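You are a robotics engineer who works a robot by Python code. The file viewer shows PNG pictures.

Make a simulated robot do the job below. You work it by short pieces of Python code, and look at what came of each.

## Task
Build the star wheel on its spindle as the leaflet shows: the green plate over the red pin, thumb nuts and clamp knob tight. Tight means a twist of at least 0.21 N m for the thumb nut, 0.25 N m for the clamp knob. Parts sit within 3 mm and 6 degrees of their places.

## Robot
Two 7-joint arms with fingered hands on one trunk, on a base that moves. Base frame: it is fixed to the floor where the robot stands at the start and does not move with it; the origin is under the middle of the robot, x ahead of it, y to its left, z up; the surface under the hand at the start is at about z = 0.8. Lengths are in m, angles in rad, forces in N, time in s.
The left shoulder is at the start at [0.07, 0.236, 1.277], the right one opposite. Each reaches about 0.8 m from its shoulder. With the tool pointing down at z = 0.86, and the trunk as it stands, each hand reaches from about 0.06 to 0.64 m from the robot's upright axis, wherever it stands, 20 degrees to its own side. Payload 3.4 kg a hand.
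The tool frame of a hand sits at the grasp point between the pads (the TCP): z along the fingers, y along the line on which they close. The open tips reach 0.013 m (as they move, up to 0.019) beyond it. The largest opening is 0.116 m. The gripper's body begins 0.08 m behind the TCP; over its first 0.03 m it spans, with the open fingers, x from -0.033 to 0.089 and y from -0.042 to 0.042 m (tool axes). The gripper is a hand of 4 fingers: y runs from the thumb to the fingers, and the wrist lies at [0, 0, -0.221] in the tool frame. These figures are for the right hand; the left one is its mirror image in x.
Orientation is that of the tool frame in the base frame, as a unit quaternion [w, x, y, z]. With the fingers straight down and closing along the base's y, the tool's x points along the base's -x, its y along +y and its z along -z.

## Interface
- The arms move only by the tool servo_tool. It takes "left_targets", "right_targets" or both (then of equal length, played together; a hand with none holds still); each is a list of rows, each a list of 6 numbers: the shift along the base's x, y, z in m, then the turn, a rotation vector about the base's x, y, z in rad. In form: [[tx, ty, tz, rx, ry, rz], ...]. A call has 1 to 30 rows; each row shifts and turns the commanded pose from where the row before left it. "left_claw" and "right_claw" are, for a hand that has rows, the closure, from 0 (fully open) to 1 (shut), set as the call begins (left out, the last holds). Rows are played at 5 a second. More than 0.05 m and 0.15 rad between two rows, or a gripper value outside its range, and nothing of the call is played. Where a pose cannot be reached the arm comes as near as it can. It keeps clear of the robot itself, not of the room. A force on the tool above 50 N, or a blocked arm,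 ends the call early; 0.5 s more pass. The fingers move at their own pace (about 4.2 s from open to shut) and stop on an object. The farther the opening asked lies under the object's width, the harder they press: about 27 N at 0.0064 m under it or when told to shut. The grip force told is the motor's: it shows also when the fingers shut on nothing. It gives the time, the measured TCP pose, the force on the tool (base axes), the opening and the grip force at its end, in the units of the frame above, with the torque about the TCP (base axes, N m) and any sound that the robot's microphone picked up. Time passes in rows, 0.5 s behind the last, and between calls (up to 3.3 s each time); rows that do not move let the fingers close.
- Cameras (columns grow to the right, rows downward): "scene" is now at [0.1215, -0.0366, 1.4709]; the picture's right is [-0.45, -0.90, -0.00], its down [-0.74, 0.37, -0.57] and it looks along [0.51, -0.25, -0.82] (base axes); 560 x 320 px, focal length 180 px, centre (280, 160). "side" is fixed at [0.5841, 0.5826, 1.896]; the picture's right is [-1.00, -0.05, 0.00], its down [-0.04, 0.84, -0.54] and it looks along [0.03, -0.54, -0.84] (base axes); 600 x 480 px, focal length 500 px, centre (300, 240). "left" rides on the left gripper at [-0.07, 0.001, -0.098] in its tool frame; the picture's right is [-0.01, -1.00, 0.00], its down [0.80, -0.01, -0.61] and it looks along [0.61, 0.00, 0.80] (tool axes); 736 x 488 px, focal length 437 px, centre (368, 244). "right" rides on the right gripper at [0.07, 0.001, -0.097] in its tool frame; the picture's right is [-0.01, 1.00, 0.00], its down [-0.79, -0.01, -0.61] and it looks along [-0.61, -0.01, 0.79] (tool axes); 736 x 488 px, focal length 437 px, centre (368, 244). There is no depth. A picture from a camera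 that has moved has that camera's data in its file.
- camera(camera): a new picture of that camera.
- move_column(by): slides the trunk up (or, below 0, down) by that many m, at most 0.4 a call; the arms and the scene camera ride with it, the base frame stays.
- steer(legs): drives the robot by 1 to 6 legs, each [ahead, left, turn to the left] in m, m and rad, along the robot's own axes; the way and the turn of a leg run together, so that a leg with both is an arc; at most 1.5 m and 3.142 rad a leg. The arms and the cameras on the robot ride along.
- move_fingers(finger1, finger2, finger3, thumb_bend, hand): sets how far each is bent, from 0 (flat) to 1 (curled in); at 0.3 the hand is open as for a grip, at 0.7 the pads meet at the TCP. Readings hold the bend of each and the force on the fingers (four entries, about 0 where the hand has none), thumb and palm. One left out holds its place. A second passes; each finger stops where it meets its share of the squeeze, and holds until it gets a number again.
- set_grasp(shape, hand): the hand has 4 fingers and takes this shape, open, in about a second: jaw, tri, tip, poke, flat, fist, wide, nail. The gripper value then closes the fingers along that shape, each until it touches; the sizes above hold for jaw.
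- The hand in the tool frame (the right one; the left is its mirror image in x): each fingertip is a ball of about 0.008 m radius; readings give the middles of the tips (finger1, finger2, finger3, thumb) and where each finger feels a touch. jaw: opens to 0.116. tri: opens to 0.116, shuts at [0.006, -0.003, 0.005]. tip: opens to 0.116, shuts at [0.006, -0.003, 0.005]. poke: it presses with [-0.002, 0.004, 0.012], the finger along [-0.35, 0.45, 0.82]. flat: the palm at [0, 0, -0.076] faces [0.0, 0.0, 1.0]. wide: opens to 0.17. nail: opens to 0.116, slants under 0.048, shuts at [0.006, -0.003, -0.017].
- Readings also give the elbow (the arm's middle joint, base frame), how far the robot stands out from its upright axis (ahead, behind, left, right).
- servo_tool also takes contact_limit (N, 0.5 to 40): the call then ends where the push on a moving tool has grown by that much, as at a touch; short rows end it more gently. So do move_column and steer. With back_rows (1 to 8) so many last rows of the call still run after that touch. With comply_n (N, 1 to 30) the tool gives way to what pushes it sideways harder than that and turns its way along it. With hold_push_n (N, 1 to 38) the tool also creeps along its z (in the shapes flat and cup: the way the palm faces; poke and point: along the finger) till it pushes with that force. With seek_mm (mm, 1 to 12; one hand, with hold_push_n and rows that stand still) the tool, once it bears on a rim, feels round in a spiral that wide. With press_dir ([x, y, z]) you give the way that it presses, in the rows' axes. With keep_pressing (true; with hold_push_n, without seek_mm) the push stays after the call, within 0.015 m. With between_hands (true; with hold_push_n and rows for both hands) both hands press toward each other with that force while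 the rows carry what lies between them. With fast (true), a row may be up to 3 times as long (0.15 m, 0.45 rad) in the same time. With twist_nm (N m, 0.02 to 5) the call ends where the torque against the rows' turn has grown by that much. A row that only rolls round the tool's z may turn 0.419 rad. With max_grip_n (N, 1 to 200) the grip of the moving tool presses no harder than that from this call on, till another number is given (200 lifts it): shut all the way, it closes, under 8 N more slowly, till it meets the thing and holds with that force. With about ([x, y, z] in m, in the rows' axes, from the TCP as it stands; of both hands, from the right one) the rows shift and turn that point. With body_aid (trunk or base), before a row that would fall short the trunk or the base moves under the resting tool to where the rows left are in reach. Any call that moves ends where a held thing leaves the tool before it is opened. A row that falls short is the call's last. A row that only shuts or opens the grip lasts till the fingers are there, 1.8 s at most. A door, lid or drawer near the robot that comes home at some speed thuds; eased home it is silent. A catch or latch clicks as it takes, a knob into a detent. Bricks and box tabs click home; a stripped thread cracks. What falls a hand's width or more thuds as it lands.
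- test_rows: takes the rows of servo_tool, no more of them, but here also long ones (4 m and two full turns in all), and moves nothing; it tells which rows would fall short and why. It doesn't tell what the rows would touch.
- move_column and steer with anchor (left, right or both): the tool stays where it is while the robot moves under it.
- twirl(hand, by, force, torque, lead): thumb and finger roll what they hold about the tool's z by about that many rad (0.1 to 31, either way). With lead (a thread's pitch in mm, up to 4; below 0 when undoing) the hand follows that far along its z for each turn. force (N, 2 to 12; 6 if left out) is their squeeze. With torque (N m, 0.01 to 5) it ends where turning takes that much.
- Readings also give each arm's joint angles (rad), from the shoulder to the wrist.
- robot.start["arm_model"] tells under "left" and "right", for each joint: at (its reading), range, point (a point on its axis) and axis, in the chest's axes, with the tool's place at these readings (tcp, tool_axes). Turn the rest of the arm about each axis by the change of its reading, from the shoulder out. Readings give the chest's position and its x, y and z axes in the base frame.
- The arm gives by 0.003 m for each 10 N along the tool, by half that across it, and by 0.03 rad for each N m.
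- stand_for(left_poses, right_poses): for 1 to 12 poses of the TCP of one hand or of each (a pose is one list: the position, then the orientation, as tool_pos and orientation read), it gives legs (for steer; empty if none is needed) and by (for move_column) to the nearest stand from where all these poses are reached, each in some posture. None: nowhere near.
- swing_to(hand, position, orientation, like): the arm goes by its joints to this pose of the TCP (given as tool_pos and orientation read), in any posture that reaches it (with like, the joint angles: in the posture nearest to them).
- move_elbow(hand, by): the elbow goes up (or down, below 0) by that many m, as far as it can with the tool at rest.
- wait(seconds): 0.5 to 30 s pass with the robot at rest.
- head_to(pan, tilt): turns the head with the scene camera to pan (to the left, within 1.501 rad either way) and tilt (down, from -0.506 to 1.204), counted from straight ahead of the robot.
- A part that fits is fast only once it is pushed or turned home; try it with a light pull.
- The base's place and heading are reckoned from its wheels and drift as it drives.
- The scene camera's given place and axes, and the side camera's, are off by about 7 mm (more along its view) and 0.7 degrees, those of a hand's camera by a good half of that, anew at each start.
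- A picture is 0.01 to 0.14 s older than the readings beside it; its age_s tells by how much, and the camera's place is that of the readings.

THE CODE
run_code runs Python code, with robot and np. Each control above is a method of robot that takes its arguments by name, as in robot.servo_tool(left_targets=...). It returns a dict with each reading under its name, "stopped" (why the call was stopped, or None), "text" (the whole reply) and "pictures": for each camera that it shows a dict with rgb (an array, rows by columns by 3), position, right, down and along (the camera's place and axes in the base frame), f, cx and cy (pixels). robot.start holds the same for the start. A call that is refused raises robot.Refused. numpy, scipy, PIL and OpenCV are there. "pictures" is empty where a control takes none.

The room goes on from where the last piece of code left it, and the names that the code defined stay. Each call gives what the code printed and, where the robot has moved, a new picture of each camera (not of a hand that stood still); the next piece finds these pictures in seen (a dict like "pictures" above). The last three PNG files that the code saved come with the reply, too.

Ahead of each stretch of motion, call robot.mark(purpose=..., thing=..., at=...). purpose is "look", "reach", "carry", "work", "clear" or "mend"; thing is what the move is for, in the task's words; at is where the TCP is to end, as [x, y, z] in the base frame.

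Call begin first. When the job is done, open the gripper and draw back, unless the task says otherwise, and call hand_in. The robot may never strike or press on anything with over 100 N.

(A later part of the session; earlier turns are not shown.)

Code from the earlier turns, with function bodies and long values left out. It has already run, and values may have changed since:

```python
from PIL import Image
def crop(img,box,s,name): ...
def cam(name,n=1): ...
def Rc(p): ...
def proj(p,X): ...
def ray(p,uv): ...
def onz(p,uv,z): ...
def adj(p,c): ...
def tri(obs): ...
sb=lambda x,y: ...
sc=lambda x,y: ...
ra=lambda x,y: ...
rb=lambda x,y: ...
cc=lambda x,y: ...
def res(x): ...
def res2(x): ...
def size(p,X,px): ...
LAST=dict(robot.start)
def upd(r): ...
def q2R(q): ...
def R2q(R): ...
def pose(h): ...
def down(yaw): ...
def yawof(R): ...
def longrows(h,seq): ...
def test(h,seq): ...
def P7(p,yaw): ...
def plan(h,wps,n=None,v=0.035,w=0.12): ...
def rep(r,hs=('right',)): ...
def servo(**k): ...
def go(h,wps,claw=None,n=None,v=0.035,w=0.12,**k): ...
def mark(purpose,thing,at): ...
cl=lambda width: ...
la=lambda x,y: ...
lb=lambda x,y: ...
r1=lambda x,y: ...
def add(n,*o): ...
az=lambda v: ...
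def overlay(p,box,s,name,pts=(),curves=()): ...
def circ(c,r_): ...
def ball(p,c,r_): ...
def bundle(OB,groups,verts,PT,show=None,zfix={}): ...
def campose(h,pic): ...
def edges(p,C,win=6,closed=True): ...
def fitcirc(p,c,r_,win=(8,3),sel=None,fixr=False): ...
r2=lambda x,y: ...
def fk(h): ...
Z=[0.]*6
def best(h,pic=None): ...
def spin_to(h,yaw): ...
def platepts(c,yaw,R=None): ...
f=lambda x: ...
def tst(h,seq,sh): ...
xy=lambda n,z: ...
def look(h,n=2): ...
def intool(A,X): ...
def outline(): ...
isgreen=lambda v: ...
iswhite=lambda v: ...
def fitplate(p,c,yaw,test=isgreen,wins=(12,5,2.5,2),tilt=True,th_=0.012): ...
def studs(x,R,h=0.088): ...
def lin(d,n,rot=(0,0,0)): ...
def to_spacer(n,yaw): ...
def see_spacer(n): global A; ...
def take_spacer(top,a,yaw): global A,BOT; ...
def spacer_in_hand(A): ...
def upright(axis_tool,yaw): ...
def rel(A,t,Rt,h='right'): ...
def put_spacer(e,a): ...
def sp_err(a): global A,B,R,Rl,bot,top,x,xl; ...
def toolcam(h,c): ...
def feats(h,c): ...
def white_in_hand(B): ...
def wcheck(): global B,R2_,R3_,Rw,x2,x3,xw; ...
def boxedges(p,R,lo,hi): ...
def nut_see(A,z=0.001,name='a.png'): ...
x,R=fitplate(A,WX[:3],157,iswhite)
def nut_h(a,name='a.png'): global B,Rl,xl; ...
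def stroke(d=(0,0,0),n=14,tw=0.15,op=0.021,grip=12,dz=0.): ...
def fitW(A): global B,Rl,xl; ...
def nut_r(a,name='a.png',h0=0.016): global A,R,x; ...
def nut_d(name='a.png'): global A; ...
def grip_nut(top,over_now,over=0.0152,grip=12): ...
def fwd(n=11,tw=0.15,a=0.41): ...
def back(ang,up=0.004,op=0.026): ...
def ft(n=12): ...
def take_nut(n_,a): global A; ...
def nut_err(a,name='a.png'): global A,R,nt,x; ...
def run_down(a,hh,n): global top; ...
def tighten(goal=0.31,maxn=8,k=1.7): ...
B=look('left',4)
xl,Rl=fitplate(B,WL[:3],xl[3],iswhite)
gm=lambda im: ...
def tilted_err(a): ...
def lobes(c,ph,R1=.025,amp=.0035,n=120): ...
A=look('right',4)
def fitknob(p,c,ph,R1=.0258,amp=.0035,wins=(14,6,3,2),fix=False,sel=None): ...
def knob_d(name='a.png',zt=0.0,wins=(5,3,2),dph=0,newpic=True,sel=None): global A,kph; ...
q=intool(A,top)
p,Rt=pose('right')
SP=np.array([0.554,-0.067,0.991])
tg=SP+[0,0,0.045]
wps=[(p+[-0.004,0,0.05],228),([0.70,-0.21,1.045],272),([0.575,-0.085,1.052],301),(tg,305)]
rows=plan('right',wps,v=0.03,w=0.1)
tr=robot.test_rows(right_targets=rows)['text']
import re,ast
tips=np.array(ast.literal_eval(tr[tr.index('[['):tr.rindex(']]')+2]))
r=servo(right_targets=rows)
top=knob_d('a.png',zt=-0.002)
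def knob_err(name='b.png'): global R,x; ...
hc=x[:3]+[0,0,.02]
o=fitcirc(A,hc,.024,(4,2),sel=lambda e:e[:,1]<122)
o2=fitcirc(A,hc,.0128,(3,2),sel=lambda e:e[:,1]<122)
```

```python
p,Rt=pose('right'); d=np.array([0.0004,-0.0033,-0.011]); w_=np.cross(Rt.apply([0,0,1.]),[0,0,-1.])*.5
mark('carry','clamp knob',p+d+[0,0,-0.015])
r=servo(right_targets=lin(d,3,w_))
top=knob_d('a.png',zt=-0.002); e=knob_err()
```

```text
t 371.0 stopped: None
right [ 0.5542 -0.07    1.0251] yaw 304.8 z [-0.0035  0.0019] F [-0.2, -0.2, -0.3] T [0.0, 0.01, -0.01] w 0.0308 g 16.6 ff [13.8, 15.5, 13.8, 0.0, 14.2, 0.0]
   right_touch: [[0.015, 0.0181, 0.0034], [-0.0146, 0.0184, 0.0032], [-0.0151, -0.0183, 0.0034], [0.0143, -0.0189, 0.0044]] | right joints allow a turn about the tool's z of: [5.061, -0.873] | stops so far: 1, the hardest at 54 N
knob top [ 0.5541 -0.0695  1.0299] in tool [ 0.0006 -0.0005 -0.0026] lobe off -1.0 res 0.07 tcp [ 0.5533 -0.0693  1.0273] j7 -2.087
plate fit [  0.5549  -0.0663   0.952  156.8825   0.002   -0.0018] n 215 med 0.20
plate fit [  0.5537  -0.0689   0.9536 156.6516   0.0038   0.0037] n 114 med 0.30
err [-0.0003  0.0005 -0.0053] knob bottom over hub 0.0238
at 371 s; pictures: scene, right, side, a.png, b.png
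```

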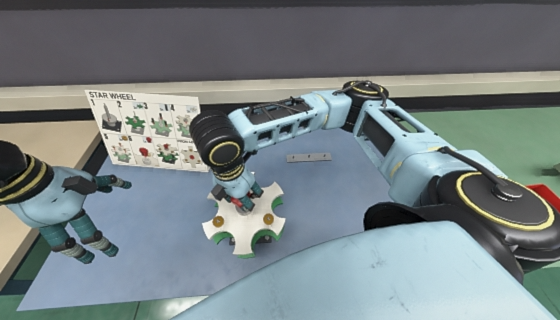

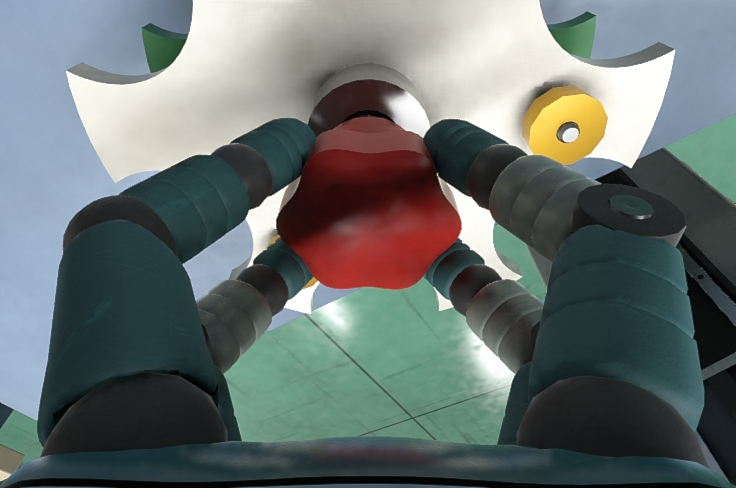

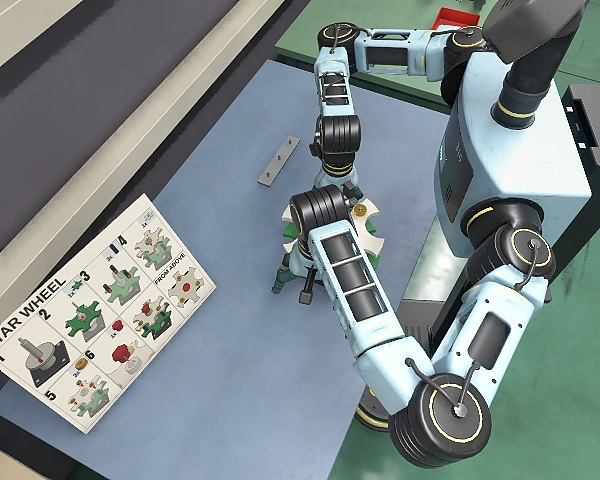

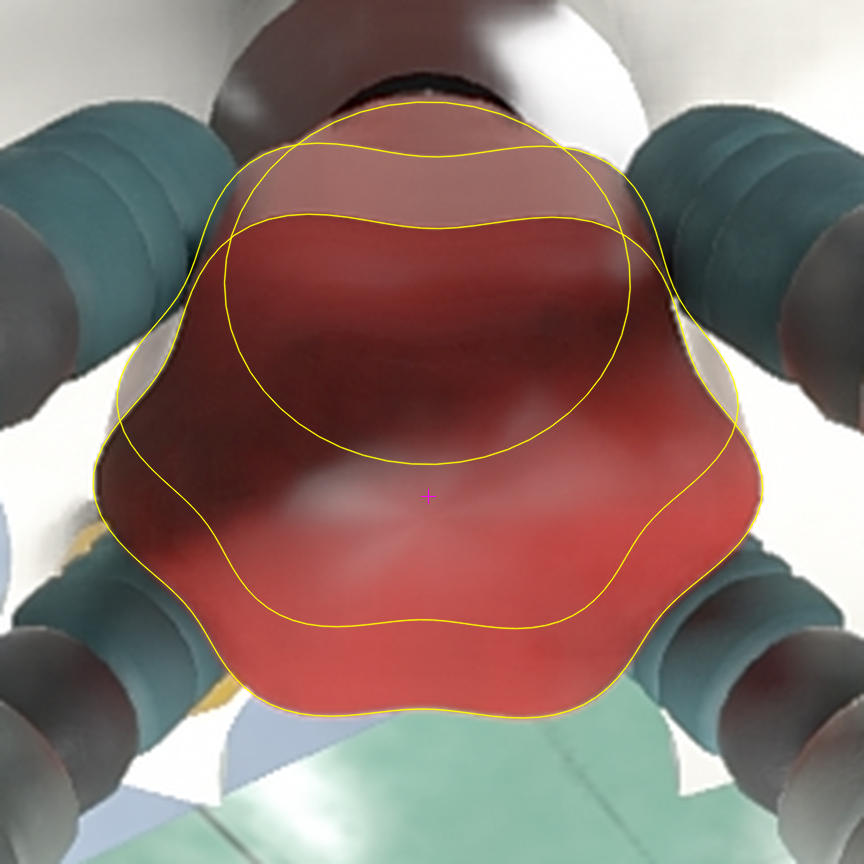

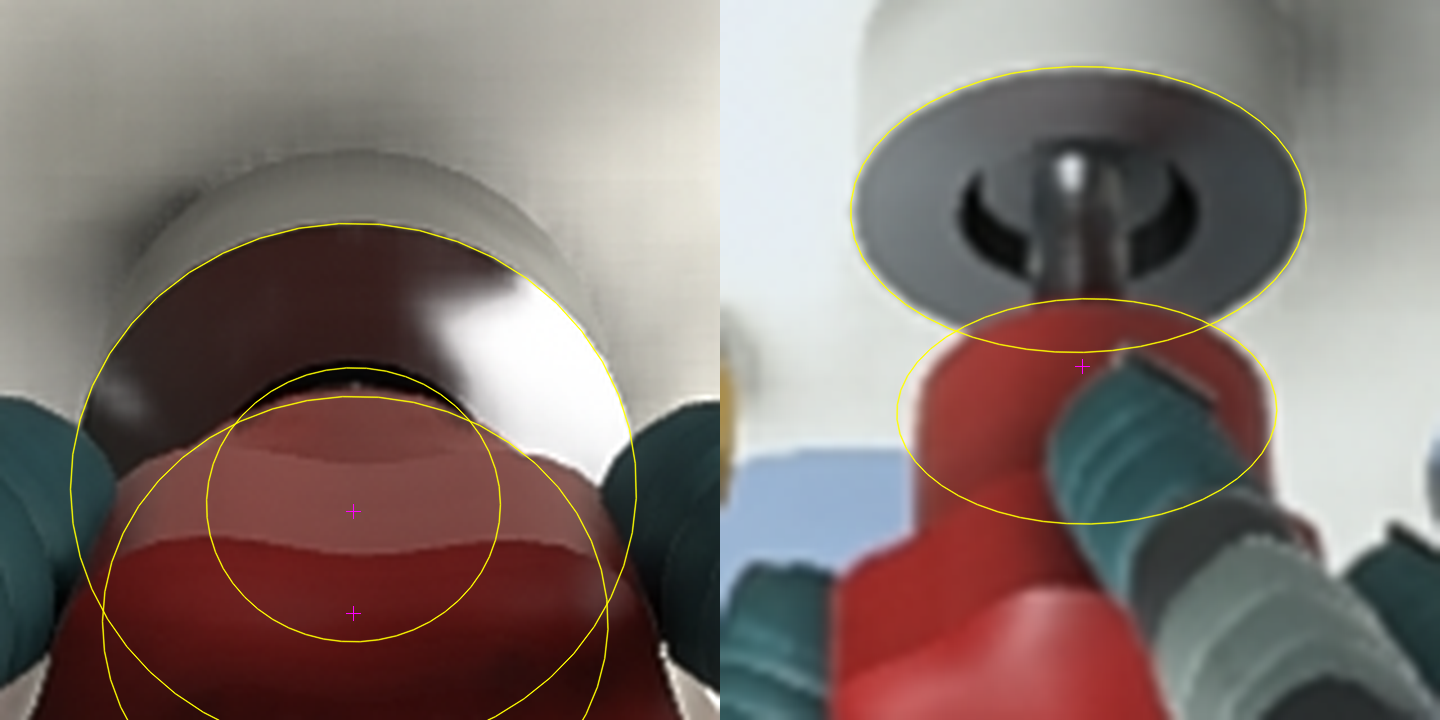

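```python
rows=[[-0.0008,0.0011,-0.002,0,0,0]]+[[0,0,-0.0022,0,0,0]]*10
r=servo(right_targets=rows,contact_limit=4)
top=knob_d('a.png',zt=-0.002); e=knob_err()
```

```text
t 373.5 stopped: stopped in row 10 (right hand): the force on the tool changed by as much as was asked; the commanded pose now lies on the row's line, as far along as the tool got
right [ 0.5532 -0.0689  1.0085] yaw 304.8 z [-0.0035  0.0019] F [0.7, -0.1, -0.2] T [-0.03, -0.04, -0.02] w 0.0305 g 16.1 ff [15.3, 15.7, 15.3, 0.0, 15.4, 0.0]
   right_touch: [[0.016, 0.0186, 0.0041], [-0.0151, 0.0175, 0.004], [-0.0148, -0.0189, 0.0041], [0.0153, -0.0194, 0.0045]] | right joints allow a turn about the tool's z of: [5.061, -0.873] | stops so far: 1, the hardest at 54 N | stopped in row 10 (right hand): the force on the tool changed by as much as was asked; the commanded pose now lies on the row's line, as far along as the tool got
knob top [ 0.5546 -0.068   1.0124] in tool [ 0.0006 -0.0006 -0.0027] lobe off -1.1 res 0.06 tcp [ 0.5537 -0.0678  1.0097] j7 -2.089
plate fit [  0.5548  -0.0663   0.9521 156.8766   0.0021  -0.0019] n 199 med 0.22
plate fit [  0.5552  -0.0693   0.953  156.6966   0.0018   0.0035] n 120 med 0.30
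err [ 0.0008 -0.0013  0.0116] knob bottom over hub 0.0069
at 374 s; pictures: scene, right, side, a.png, b.png
```

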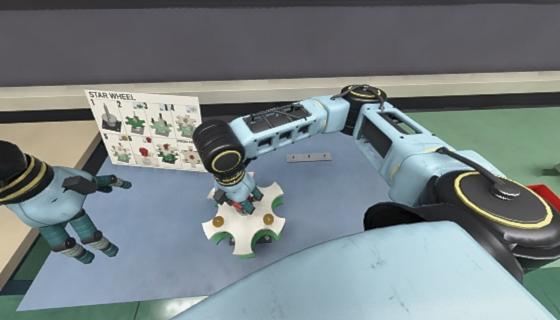

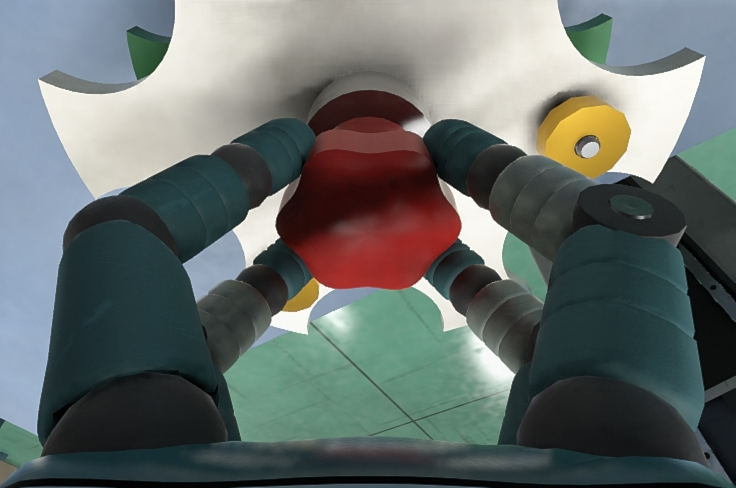

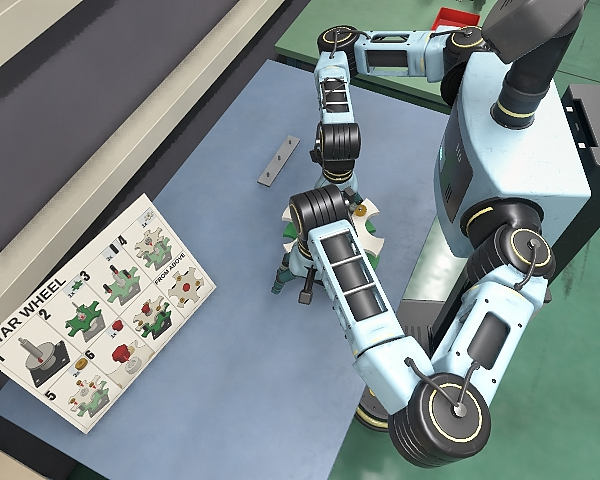

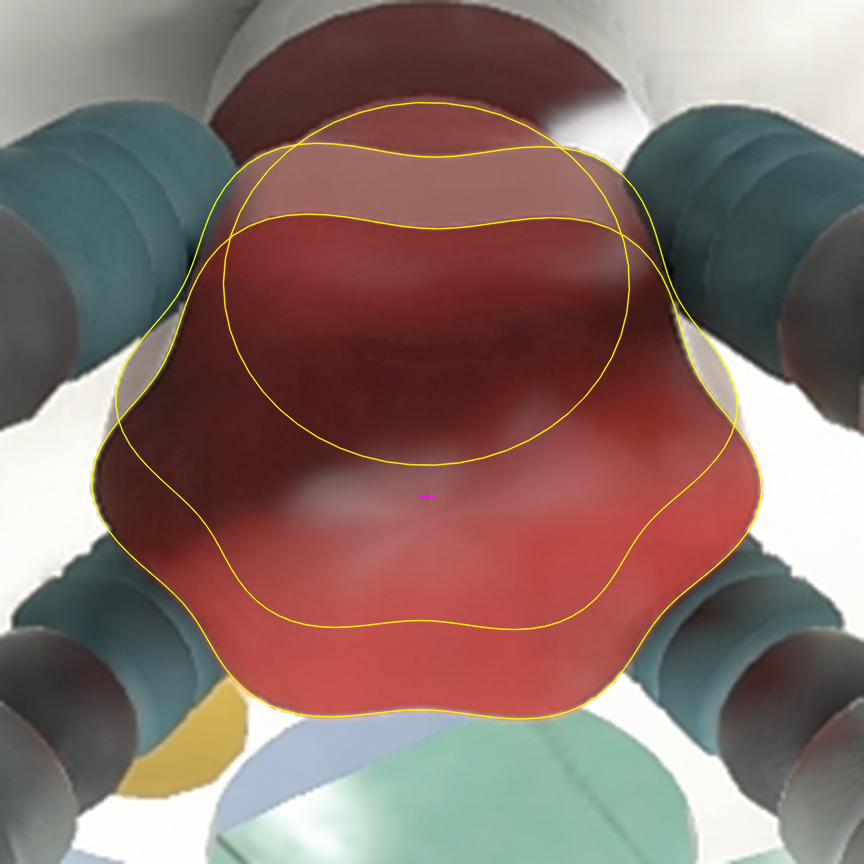

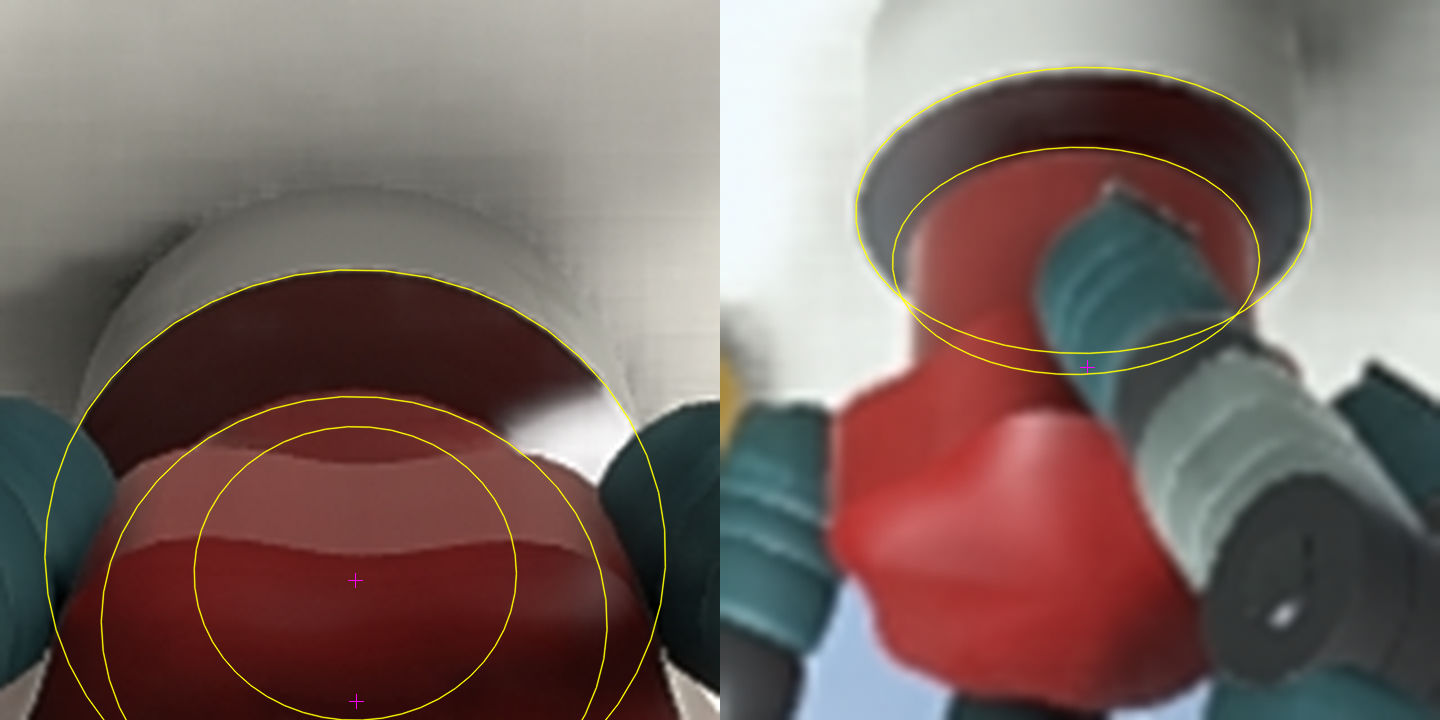

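```python
Bk0=B
rows=[[0,0,0,0,0,-4.712/12]]*12
tr=robot.test_rows(right_targets=rows)['text']; print(tr[:200]); assert tr.startswith('every row')
mark('work','clamp knob',pose('right')[0]-[0,0,.006])
r=servo(right_targets=rows,hold_push_n=2,twist_nm=0.15)
print(LAST['right_joint angles'])
top=knob_d('a.png',zt=-0.002); e=knob_err()
print(robot.test_rows(right_targets=[[0,0,0,0,0,5.236/13]]*13)['text'][:300])
```

```text
every row is in reach
right fingertips at the last pose, as now bent (base frame): [[0.58, -0.075, 1.005], [0.55, -0.098, 1.005], [0.524, -0.061, 1.005], [0.556, -0.04, 1.005]]
t 376.6 stopped: None
right [ 0.554  -0.0681  1.0082] yaw 34.7 z [-0.0044  0.0007] F [2.9, 2.1, 0.7] T [-0.03, -0.05, 0.03] w 0.0312 g 15.9 ff [16.2, 15.0, 15.3, 0.0, 15.3, 0.0]
   right_touch: [[0.0144, 0.0177, 0.0042], [-0.0145, 0.0186, 0.0043], [-0.0148, -0.019, 0.0045], [0.0152, -0.0174, 0.0038]] | right joints allow a turn about the tool's z of: [0.349, -5.585] | stops so far: 1, the hardest at 54 N
[0.892, 0.347, -1.117, 2.15, 1.093, -2.033, 2.501]
knob top [ 0.5531 -0.0657  1.0122] in tool [ 0.0007 -0.0004 -0.0029] lobe off -0.6 res 0.08 tcp [ 0.5528 -0.0665  1.0093] j7 2.501
plate fit [  0.5552  -0.0661   0.951  156.9844   0.0023  -0.0018] n 205 med 0.21
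plate fit [  0.5539  -0.0657   0.954  156.5495  -0.0009   0.0029] n 99 med 0.20
err [ 0.0009 -0.0001  0.0128] knob bottom over hub 0.0057
every row is in reach
right fingertips at the last pose, as now bent (base frame): [[0.561, -0.097, 1.003], [0.526, -0.081, 1.003], [0.545, -0.041, 1.003], [0.579, -0.057, 1.003]]
at 377 s; pictures: scene, right, side, a.png, b.png
```

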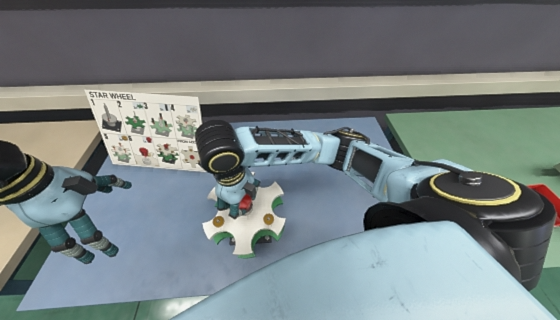

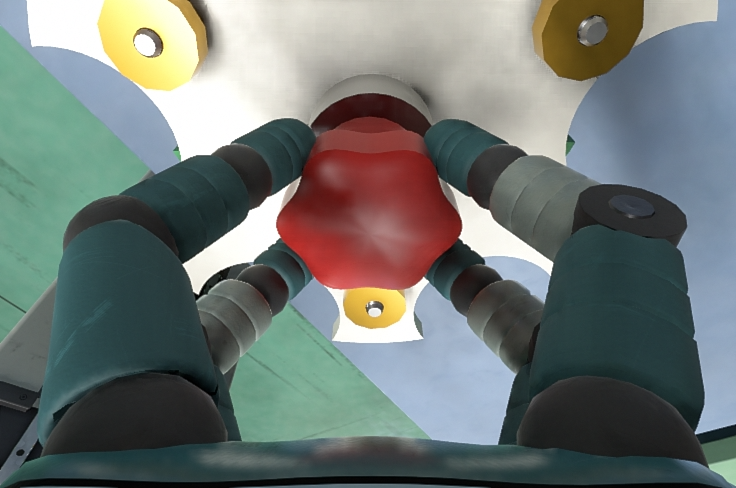

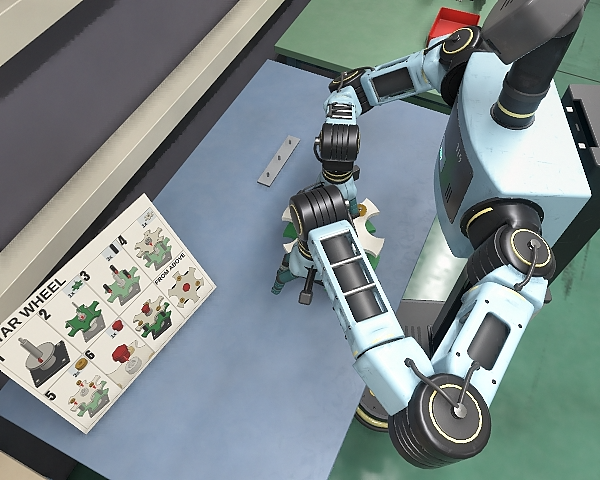

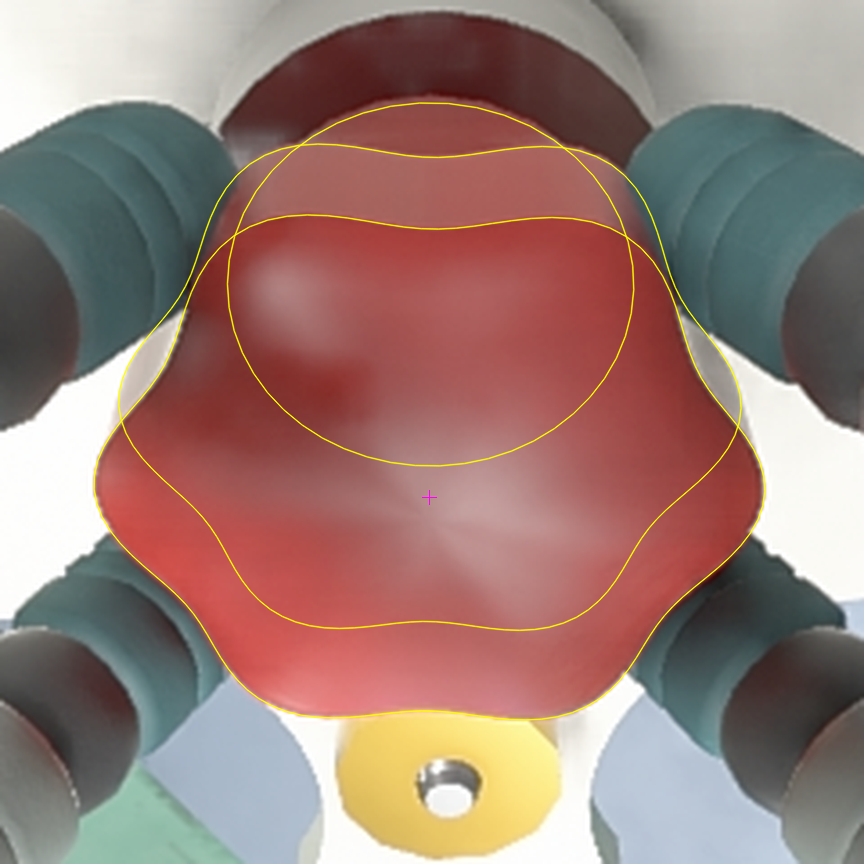

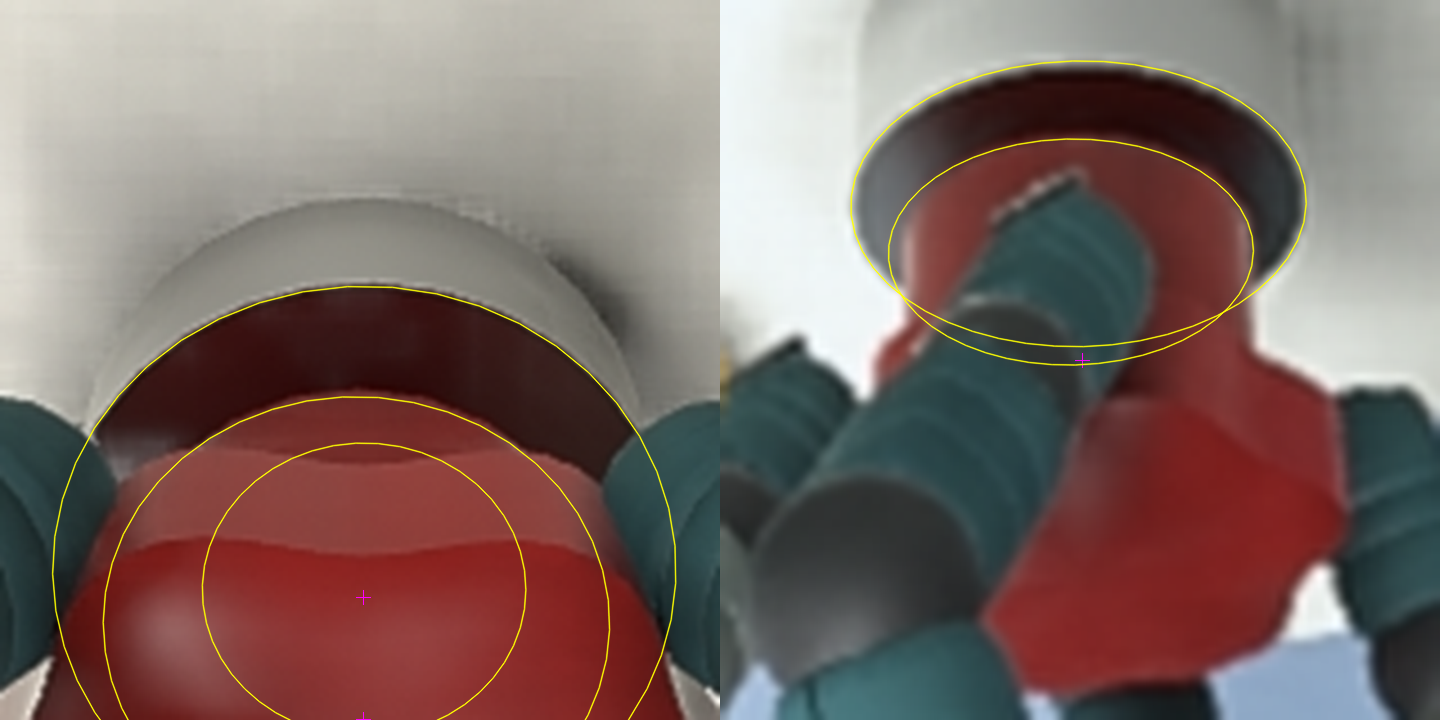

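```python
def kback(ang=4*np.pi/3):
    k=int(np.ceil(ang/0.4189))
    r=servo(right_targets=[Z,Z]+[[0,0,0,0,0,ang/k]]*k,right_claw=cl(0.051),twist_nm=0.2)
    assert not r['stopped']; return r
def kgrip(top,grip=16):
    q=intool(A,top); assert np.abs(q[:2]).max()<0.004 and -0.006<q[2]<0.002 and abs(A['off'])<8,(q,A['off'])
    d=A['tR'].apply(q-[0.0007,-0.0005,-0.0025])*.7
    r=servo(right_targets=[[*d,0,0,float(np.radians(A['off']+.8))]]+[Z]*4,right_claw=1.0,max_grip_n=grip)
    assert not r['stopped']; return r
def kfwd(ang=4*np.pi/3,n=10,tw=0.15):
    y0=yawof(pose('right')[1])
    r=servo(right_targets=[[0,0,-0.0015*ang/2/np.pi/n,0,0,-ang/n]]*n,twist_nm=tw)
    r['turned']=np.radians((y0-yawof(pose('right')[1])+10)%360-10); print('turned',r['turned'],LAST['right_joint angles']); return r
KT=4.712
kback(); top=knob_d('a.png',zt=-0.002)
r=kgrip(top)
if r['right_gripper_width']<0.034:
    r=kfwd(4.0); KT+=r['turned']
    top=knob_d('c.png',zt=-0.002); e=knob_err()
```

```text
t 380.4 stopped: None
right [ 0.5517 -0.0695  1.0069] yaw 274.9 z [-0.0029  0.0027] F [0.2, -0.2, 0.2] T [-0.02, -0.03, -0.01] w 0.0515 g 0.1 ff [0.1, 0.1, 0.1, 0.1, 0.0, 0.0]
   right joints allow a turn about the tool's z of: [4.538, -1.396] | stops so far: 1, the hardest at 54 N
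knob top [ 0.5532 -0.0686  1.0103] in tool [-0.0004 -0.0019 -0.003 ] lobe off -0.7 res 0.04 tcp [ 0.5513 -0.0692  1.0073] j7 -1.546
t 382.0 stopped: None
right [ 0.554  -0.0673  1.007 ] yaw 274.9 z [-0.0043  0.0012] F [0.3, 0.2, 0.1] T [-0.01, 0.02, 0.03] w 0.0313 g 15.1 ff [9.4, 9.9, 9.1, 0.0, 10.8, 0.1]
   left_mean force: [0.0, -0.03, 0.3] | right_mean force: [0.54, -0.12, 0.29] | right_touch: [[0.0153, 0.0185, 0.0045], [-0.0159, 0.0181, 0.0041], [-0.0143, -0.018, 0.0041], [0.0152, -0.018, 0.0038]] | right joints allow a turn about the tool's z of: [4.538, -1.396] | stops so far: 1, the hardest at 54 N
t 384.7 stopped: None
right [ 0.5532 -0.0681  1.0065] yaw 45.6 z [-0.0066 -0.0049] F [-2.8, -0.9, 0.5] T [-0.05, -0.04, 0.02] w 0.0314 g 16.2 ff [13.9, 14.8, 13.2, 0.1, 14.0, 0.0]
   right_touch: [[0.0148, 0.0179, 0.0042], [-0.0158, 0.0173, 0.0045], [-0.0153, -0.0184, 0.0041], [0.0158, -0.0179, 0.0034]] | right joints allow a turn about the tool's z of: [0.698, -5.411] | stops so far: 1, the hardest at 54 N
turned 4.0020111019863736 [1.237, 0.445, -1.408, 2.138, 1.33, -1.745, 2.421]
knob top [ 0.5523 -0.0666  1.0093] in tool [ 0.0012 -0.0003 -0.0035] lobe off -1.3 res 0.07 tcp [ 0.5516 -0.0677  1.0058] j7 2.421
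plate fit [  0.5542  -0.066    0.9504 156.9795   0.002   -0.002 ] n 206 med 0.20
plate fit [  0.5531  -0.0666   0.952  156.4438   0.0022   0.0052] n 84 med 0.21
err [0.0011 0.0002 0.0137] knob bottom over hub 0.0048
at 385 s; pictures: scene, right, side, a.png, c.png, b.png
```

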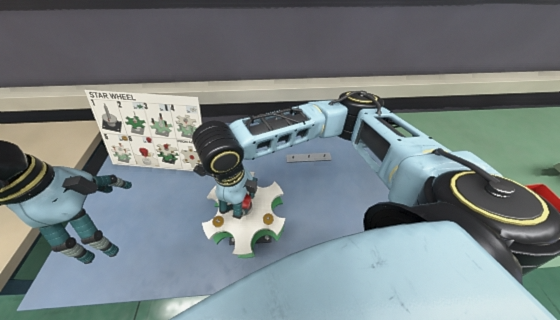

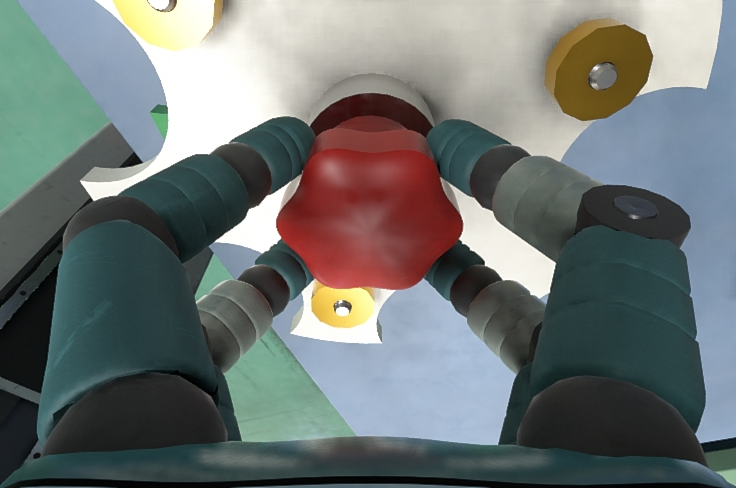

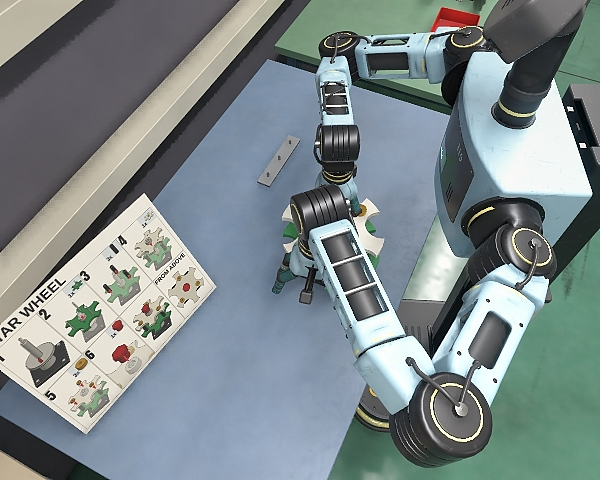

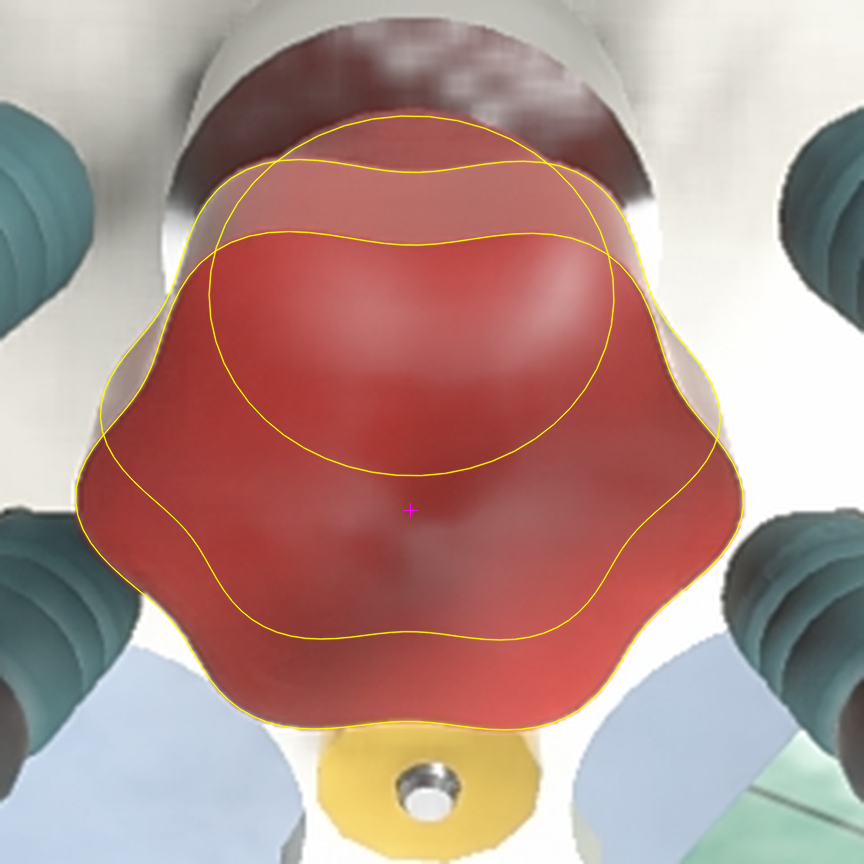

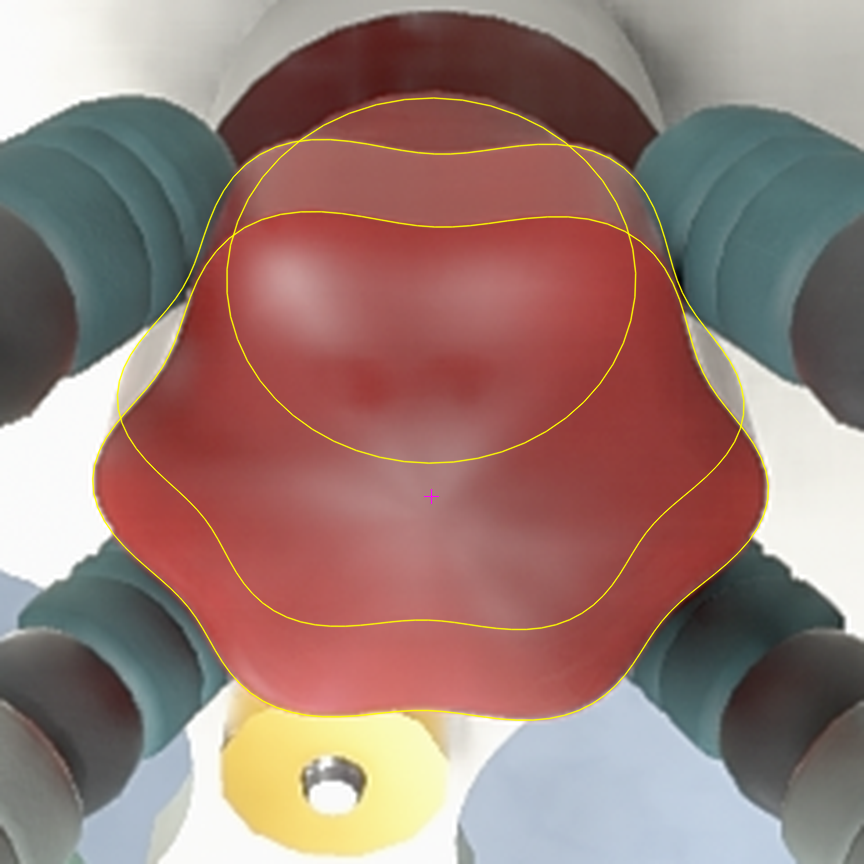

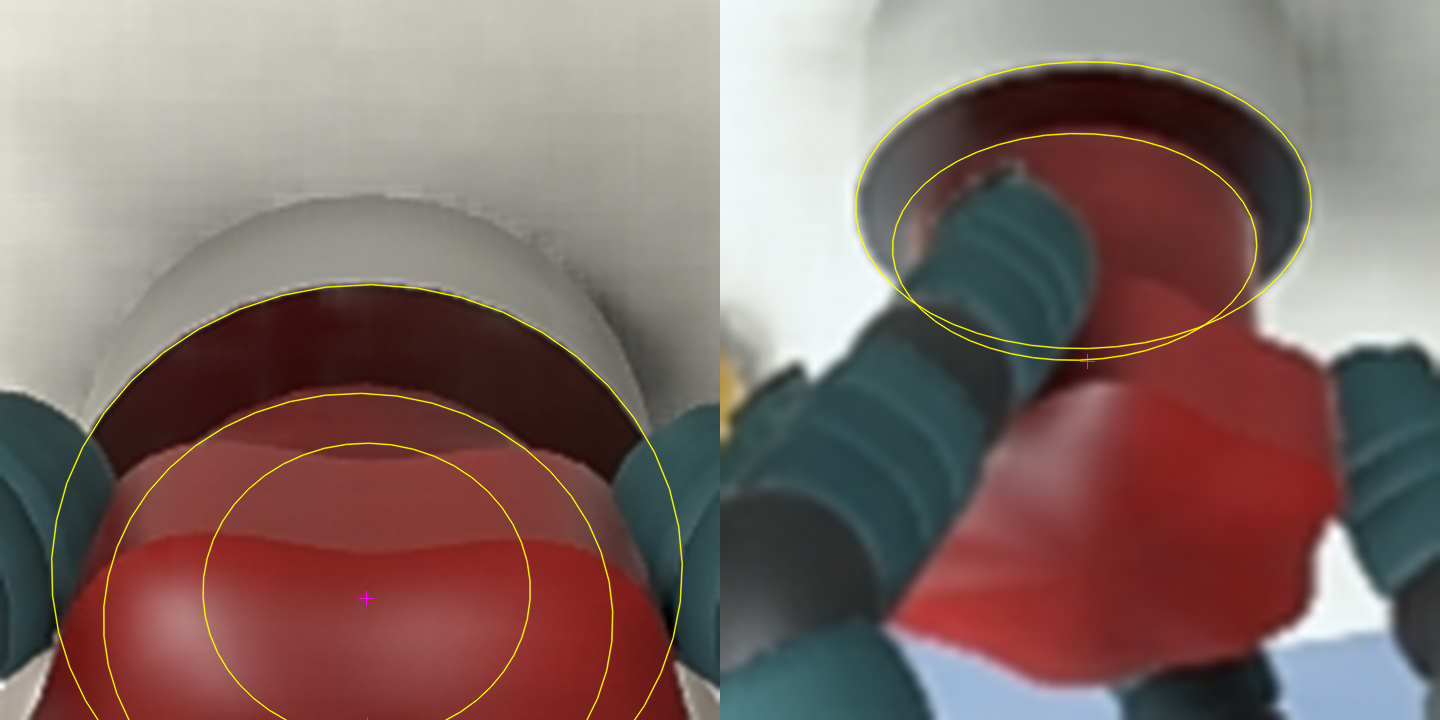

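```python
for i in range(2):
    kback(); top=knob_d('a.png',zt=-0.002)
    r=kgrip(top); assert r['right_gripper_width']<0.034
    r=kfwd(); KT+=r['turned']
    if r['stopped'] or r['right_ft_torque'][2]>0.11: break
top=knob_d('a.png',zt=-0.002); e=knob_err(); print(KT)
u=proj(B,xl[:3]+[0,0,.025])[0].astype(int)
g=lambda P:np.array(Image.fromarray(np.clip((P['rgb']/255.)**.6*255,0,255).astype(np.uint8)).crop((u[0]-35,u[1]-30,u[0]+35,u[1]+30)).resize((700,600),Image.LANCZOS))
Image.fromarray(np.hstack([g(Bk0),g(B)])).save('c.png')
```

```text
t 388.7 stopped: None
right [ 0.5543 -0.0676  1.0055] yaw 285.8 z [0.002 0.006] F [0.8, -0.4, 0.5] T [-0.04, 0.01, -0.01] w 0.0513 g 0.0 ff [0.1, 0.0, 0.1, 0.0, 0.1, 0.0]
   right joints allow a turn about the tool's z of: [4.887, -1.222] | stops so far: 1, the hardest at 54 N
knob top [ 0.5547 -0.0684  1.0107] in tool [ 0.001  -0.0004 -0.0037] lobe off -1.7 res 0.05 tcp [ 0.5541 -0.0675  1.007 ] j7 -1.735
t 390.1 stopped: None
right [ 0.5546 -0.0676  1.0064] yaw 284.8 z [-0.0004  0.0028] F [0.1, 0.3, 0.0] T [-0.02, 0.0, -0.01] w 0.0304 g 11.4 ff [8.5, 7.8, 7.7, 0.1, 8.3, 0.0]
   left_mean force: [0.05, 0.1, -0.26] | right_mean force: [0.28, -0.1, 0.17] | right_touch: [[0.016, 0.0188, 0.0048], [-0.0156, 0.0174, 0.005], [-0.0156, -0.0177, 0.0037], [0.0148, -0.0185, 0.0043]] | right joints allow a turn about the tool's z of: [4.712, -1.222] | stops so far: 1, the hardest at 54 N
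t 392.7 stopped: None
right [ 0.5522 -0.0691  1.0039] yaw 44.6 z [-0.0059 -0.0067] F [-3.1, -1.0, -0.7] T [0.02, 0.0, 0.05] w 0.0307 g 15.7 ff [14.6, 13.8, 14.4, 0.1, 13.7, 0.0]
   right_touch: [[0.0161, 0.0197, 0.0041], [-0.0151, 0.0173, 0.0045], [-0.0158, -0.0177, 0.0037], [0.0165, -0.0191, 0.0044]] | right joints allow a turn about the tool's z of: [0.524, -5.411] | stops so far: 1, the hardest at 54 N
turned 4.192846072219714 [1.243, 0.447, -1.414, 2.142, 1.33, -1.744, 2.44]
t 396.4 stopped: None
right [ 0.5534 -0.07    1.0064] yaw 285.1 z [-0.0076  0.0033] F [0.4, 0.5, 0.7] T [-0.04, -0.03, -0.02] w 0.0515 g 0.0 ff [0.0, 0.0, 0.0, 0.1, 0.1, 0.0]
   right joints allow a turn about the tool's z of: [4.887, -1.222] | stops so far: 1, the hardest at 54 N
knob top [ 0.5539 -0.0672  1.0097] in tool [ 0.0005 -0.0006 -0.0028] lobe off -1.2 res 0.05 tcp [ 0.5532 -0.0669  1.0069] j7 -1.724
t 397.9 stopped: None
right [ 0.5539 -0.0694  1.0059] yaw 284.7 z [-0.0012 -0.0016] F [-1.3, -0.5, 0.2] T [0.01, 0.02, 0.02] w 0.0319 g 10.6 ff [9.1, 10.2, 10.5, 0.1, 7.2, 0.1]
   left_mean force: [0.15, 0.27, -0.11] | right_mean force: [-0.46, 0.12, 0.12] | right_touch: [[0.0155, 0.0181, 0.0043], [-0.0163, 0.0193, 0.0041], [-0.0151, -0.0199, 0.0039], [0.0143, -0.0175, 0.0033]] | right joints allow a turn about the tool's z of: [4.712, -1.222] | stops so far: 1, the hardest at 54 N
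t 400.5 stopped: None
right [ 0.5539 -0.0675  1.0045] yaw 44.3 z [-0.0063 -0.0004] F [3.7, 3.1, 0.4] T [-0.04, -0.04, 0.03] w 0.0313 g 16.3 ff [15.5, 13.7, 13.4, 0.1, 12.2, 0.0]
   right_touch: [[0.0148, 0.0169, 0.0043], [-0.0154, 0.0191, 0.0038], [-0.0161, -0.019, 0.004], [0.0147, -0.019, 0.0034]] | right joints allow a turn about the tool's z of: [0.524, -5.411] | stops so far: 1, the hardest at 54 N
turned 4.195710140887213 [1.237, 0.45, -1.408, 2.147, 1.328, -1.742, 2.445]
knob top [ 0.553  -0.0651  1.0076] in tool [-0.0002 -0.0004 -0.0028] lobe off -1.3 res 0.08 tcp [ 0.5534 -0.0653  1.0048] j7 2.445
plate fit [  0.5538  -0.0654   0.951  156.8604   0.0036  -0.0016] n 204 med 0.20
plate fit [  0.5539  -0.065    0.9524 156.3609  -0.0012   0.0036] n 88 med 0.20
err [0.0011 0.0001 0.0158] knob bottom over hub 0.0027
17.1025673150933
at 400 s; pictures: scene, side, a.png, b.png, c.png
```

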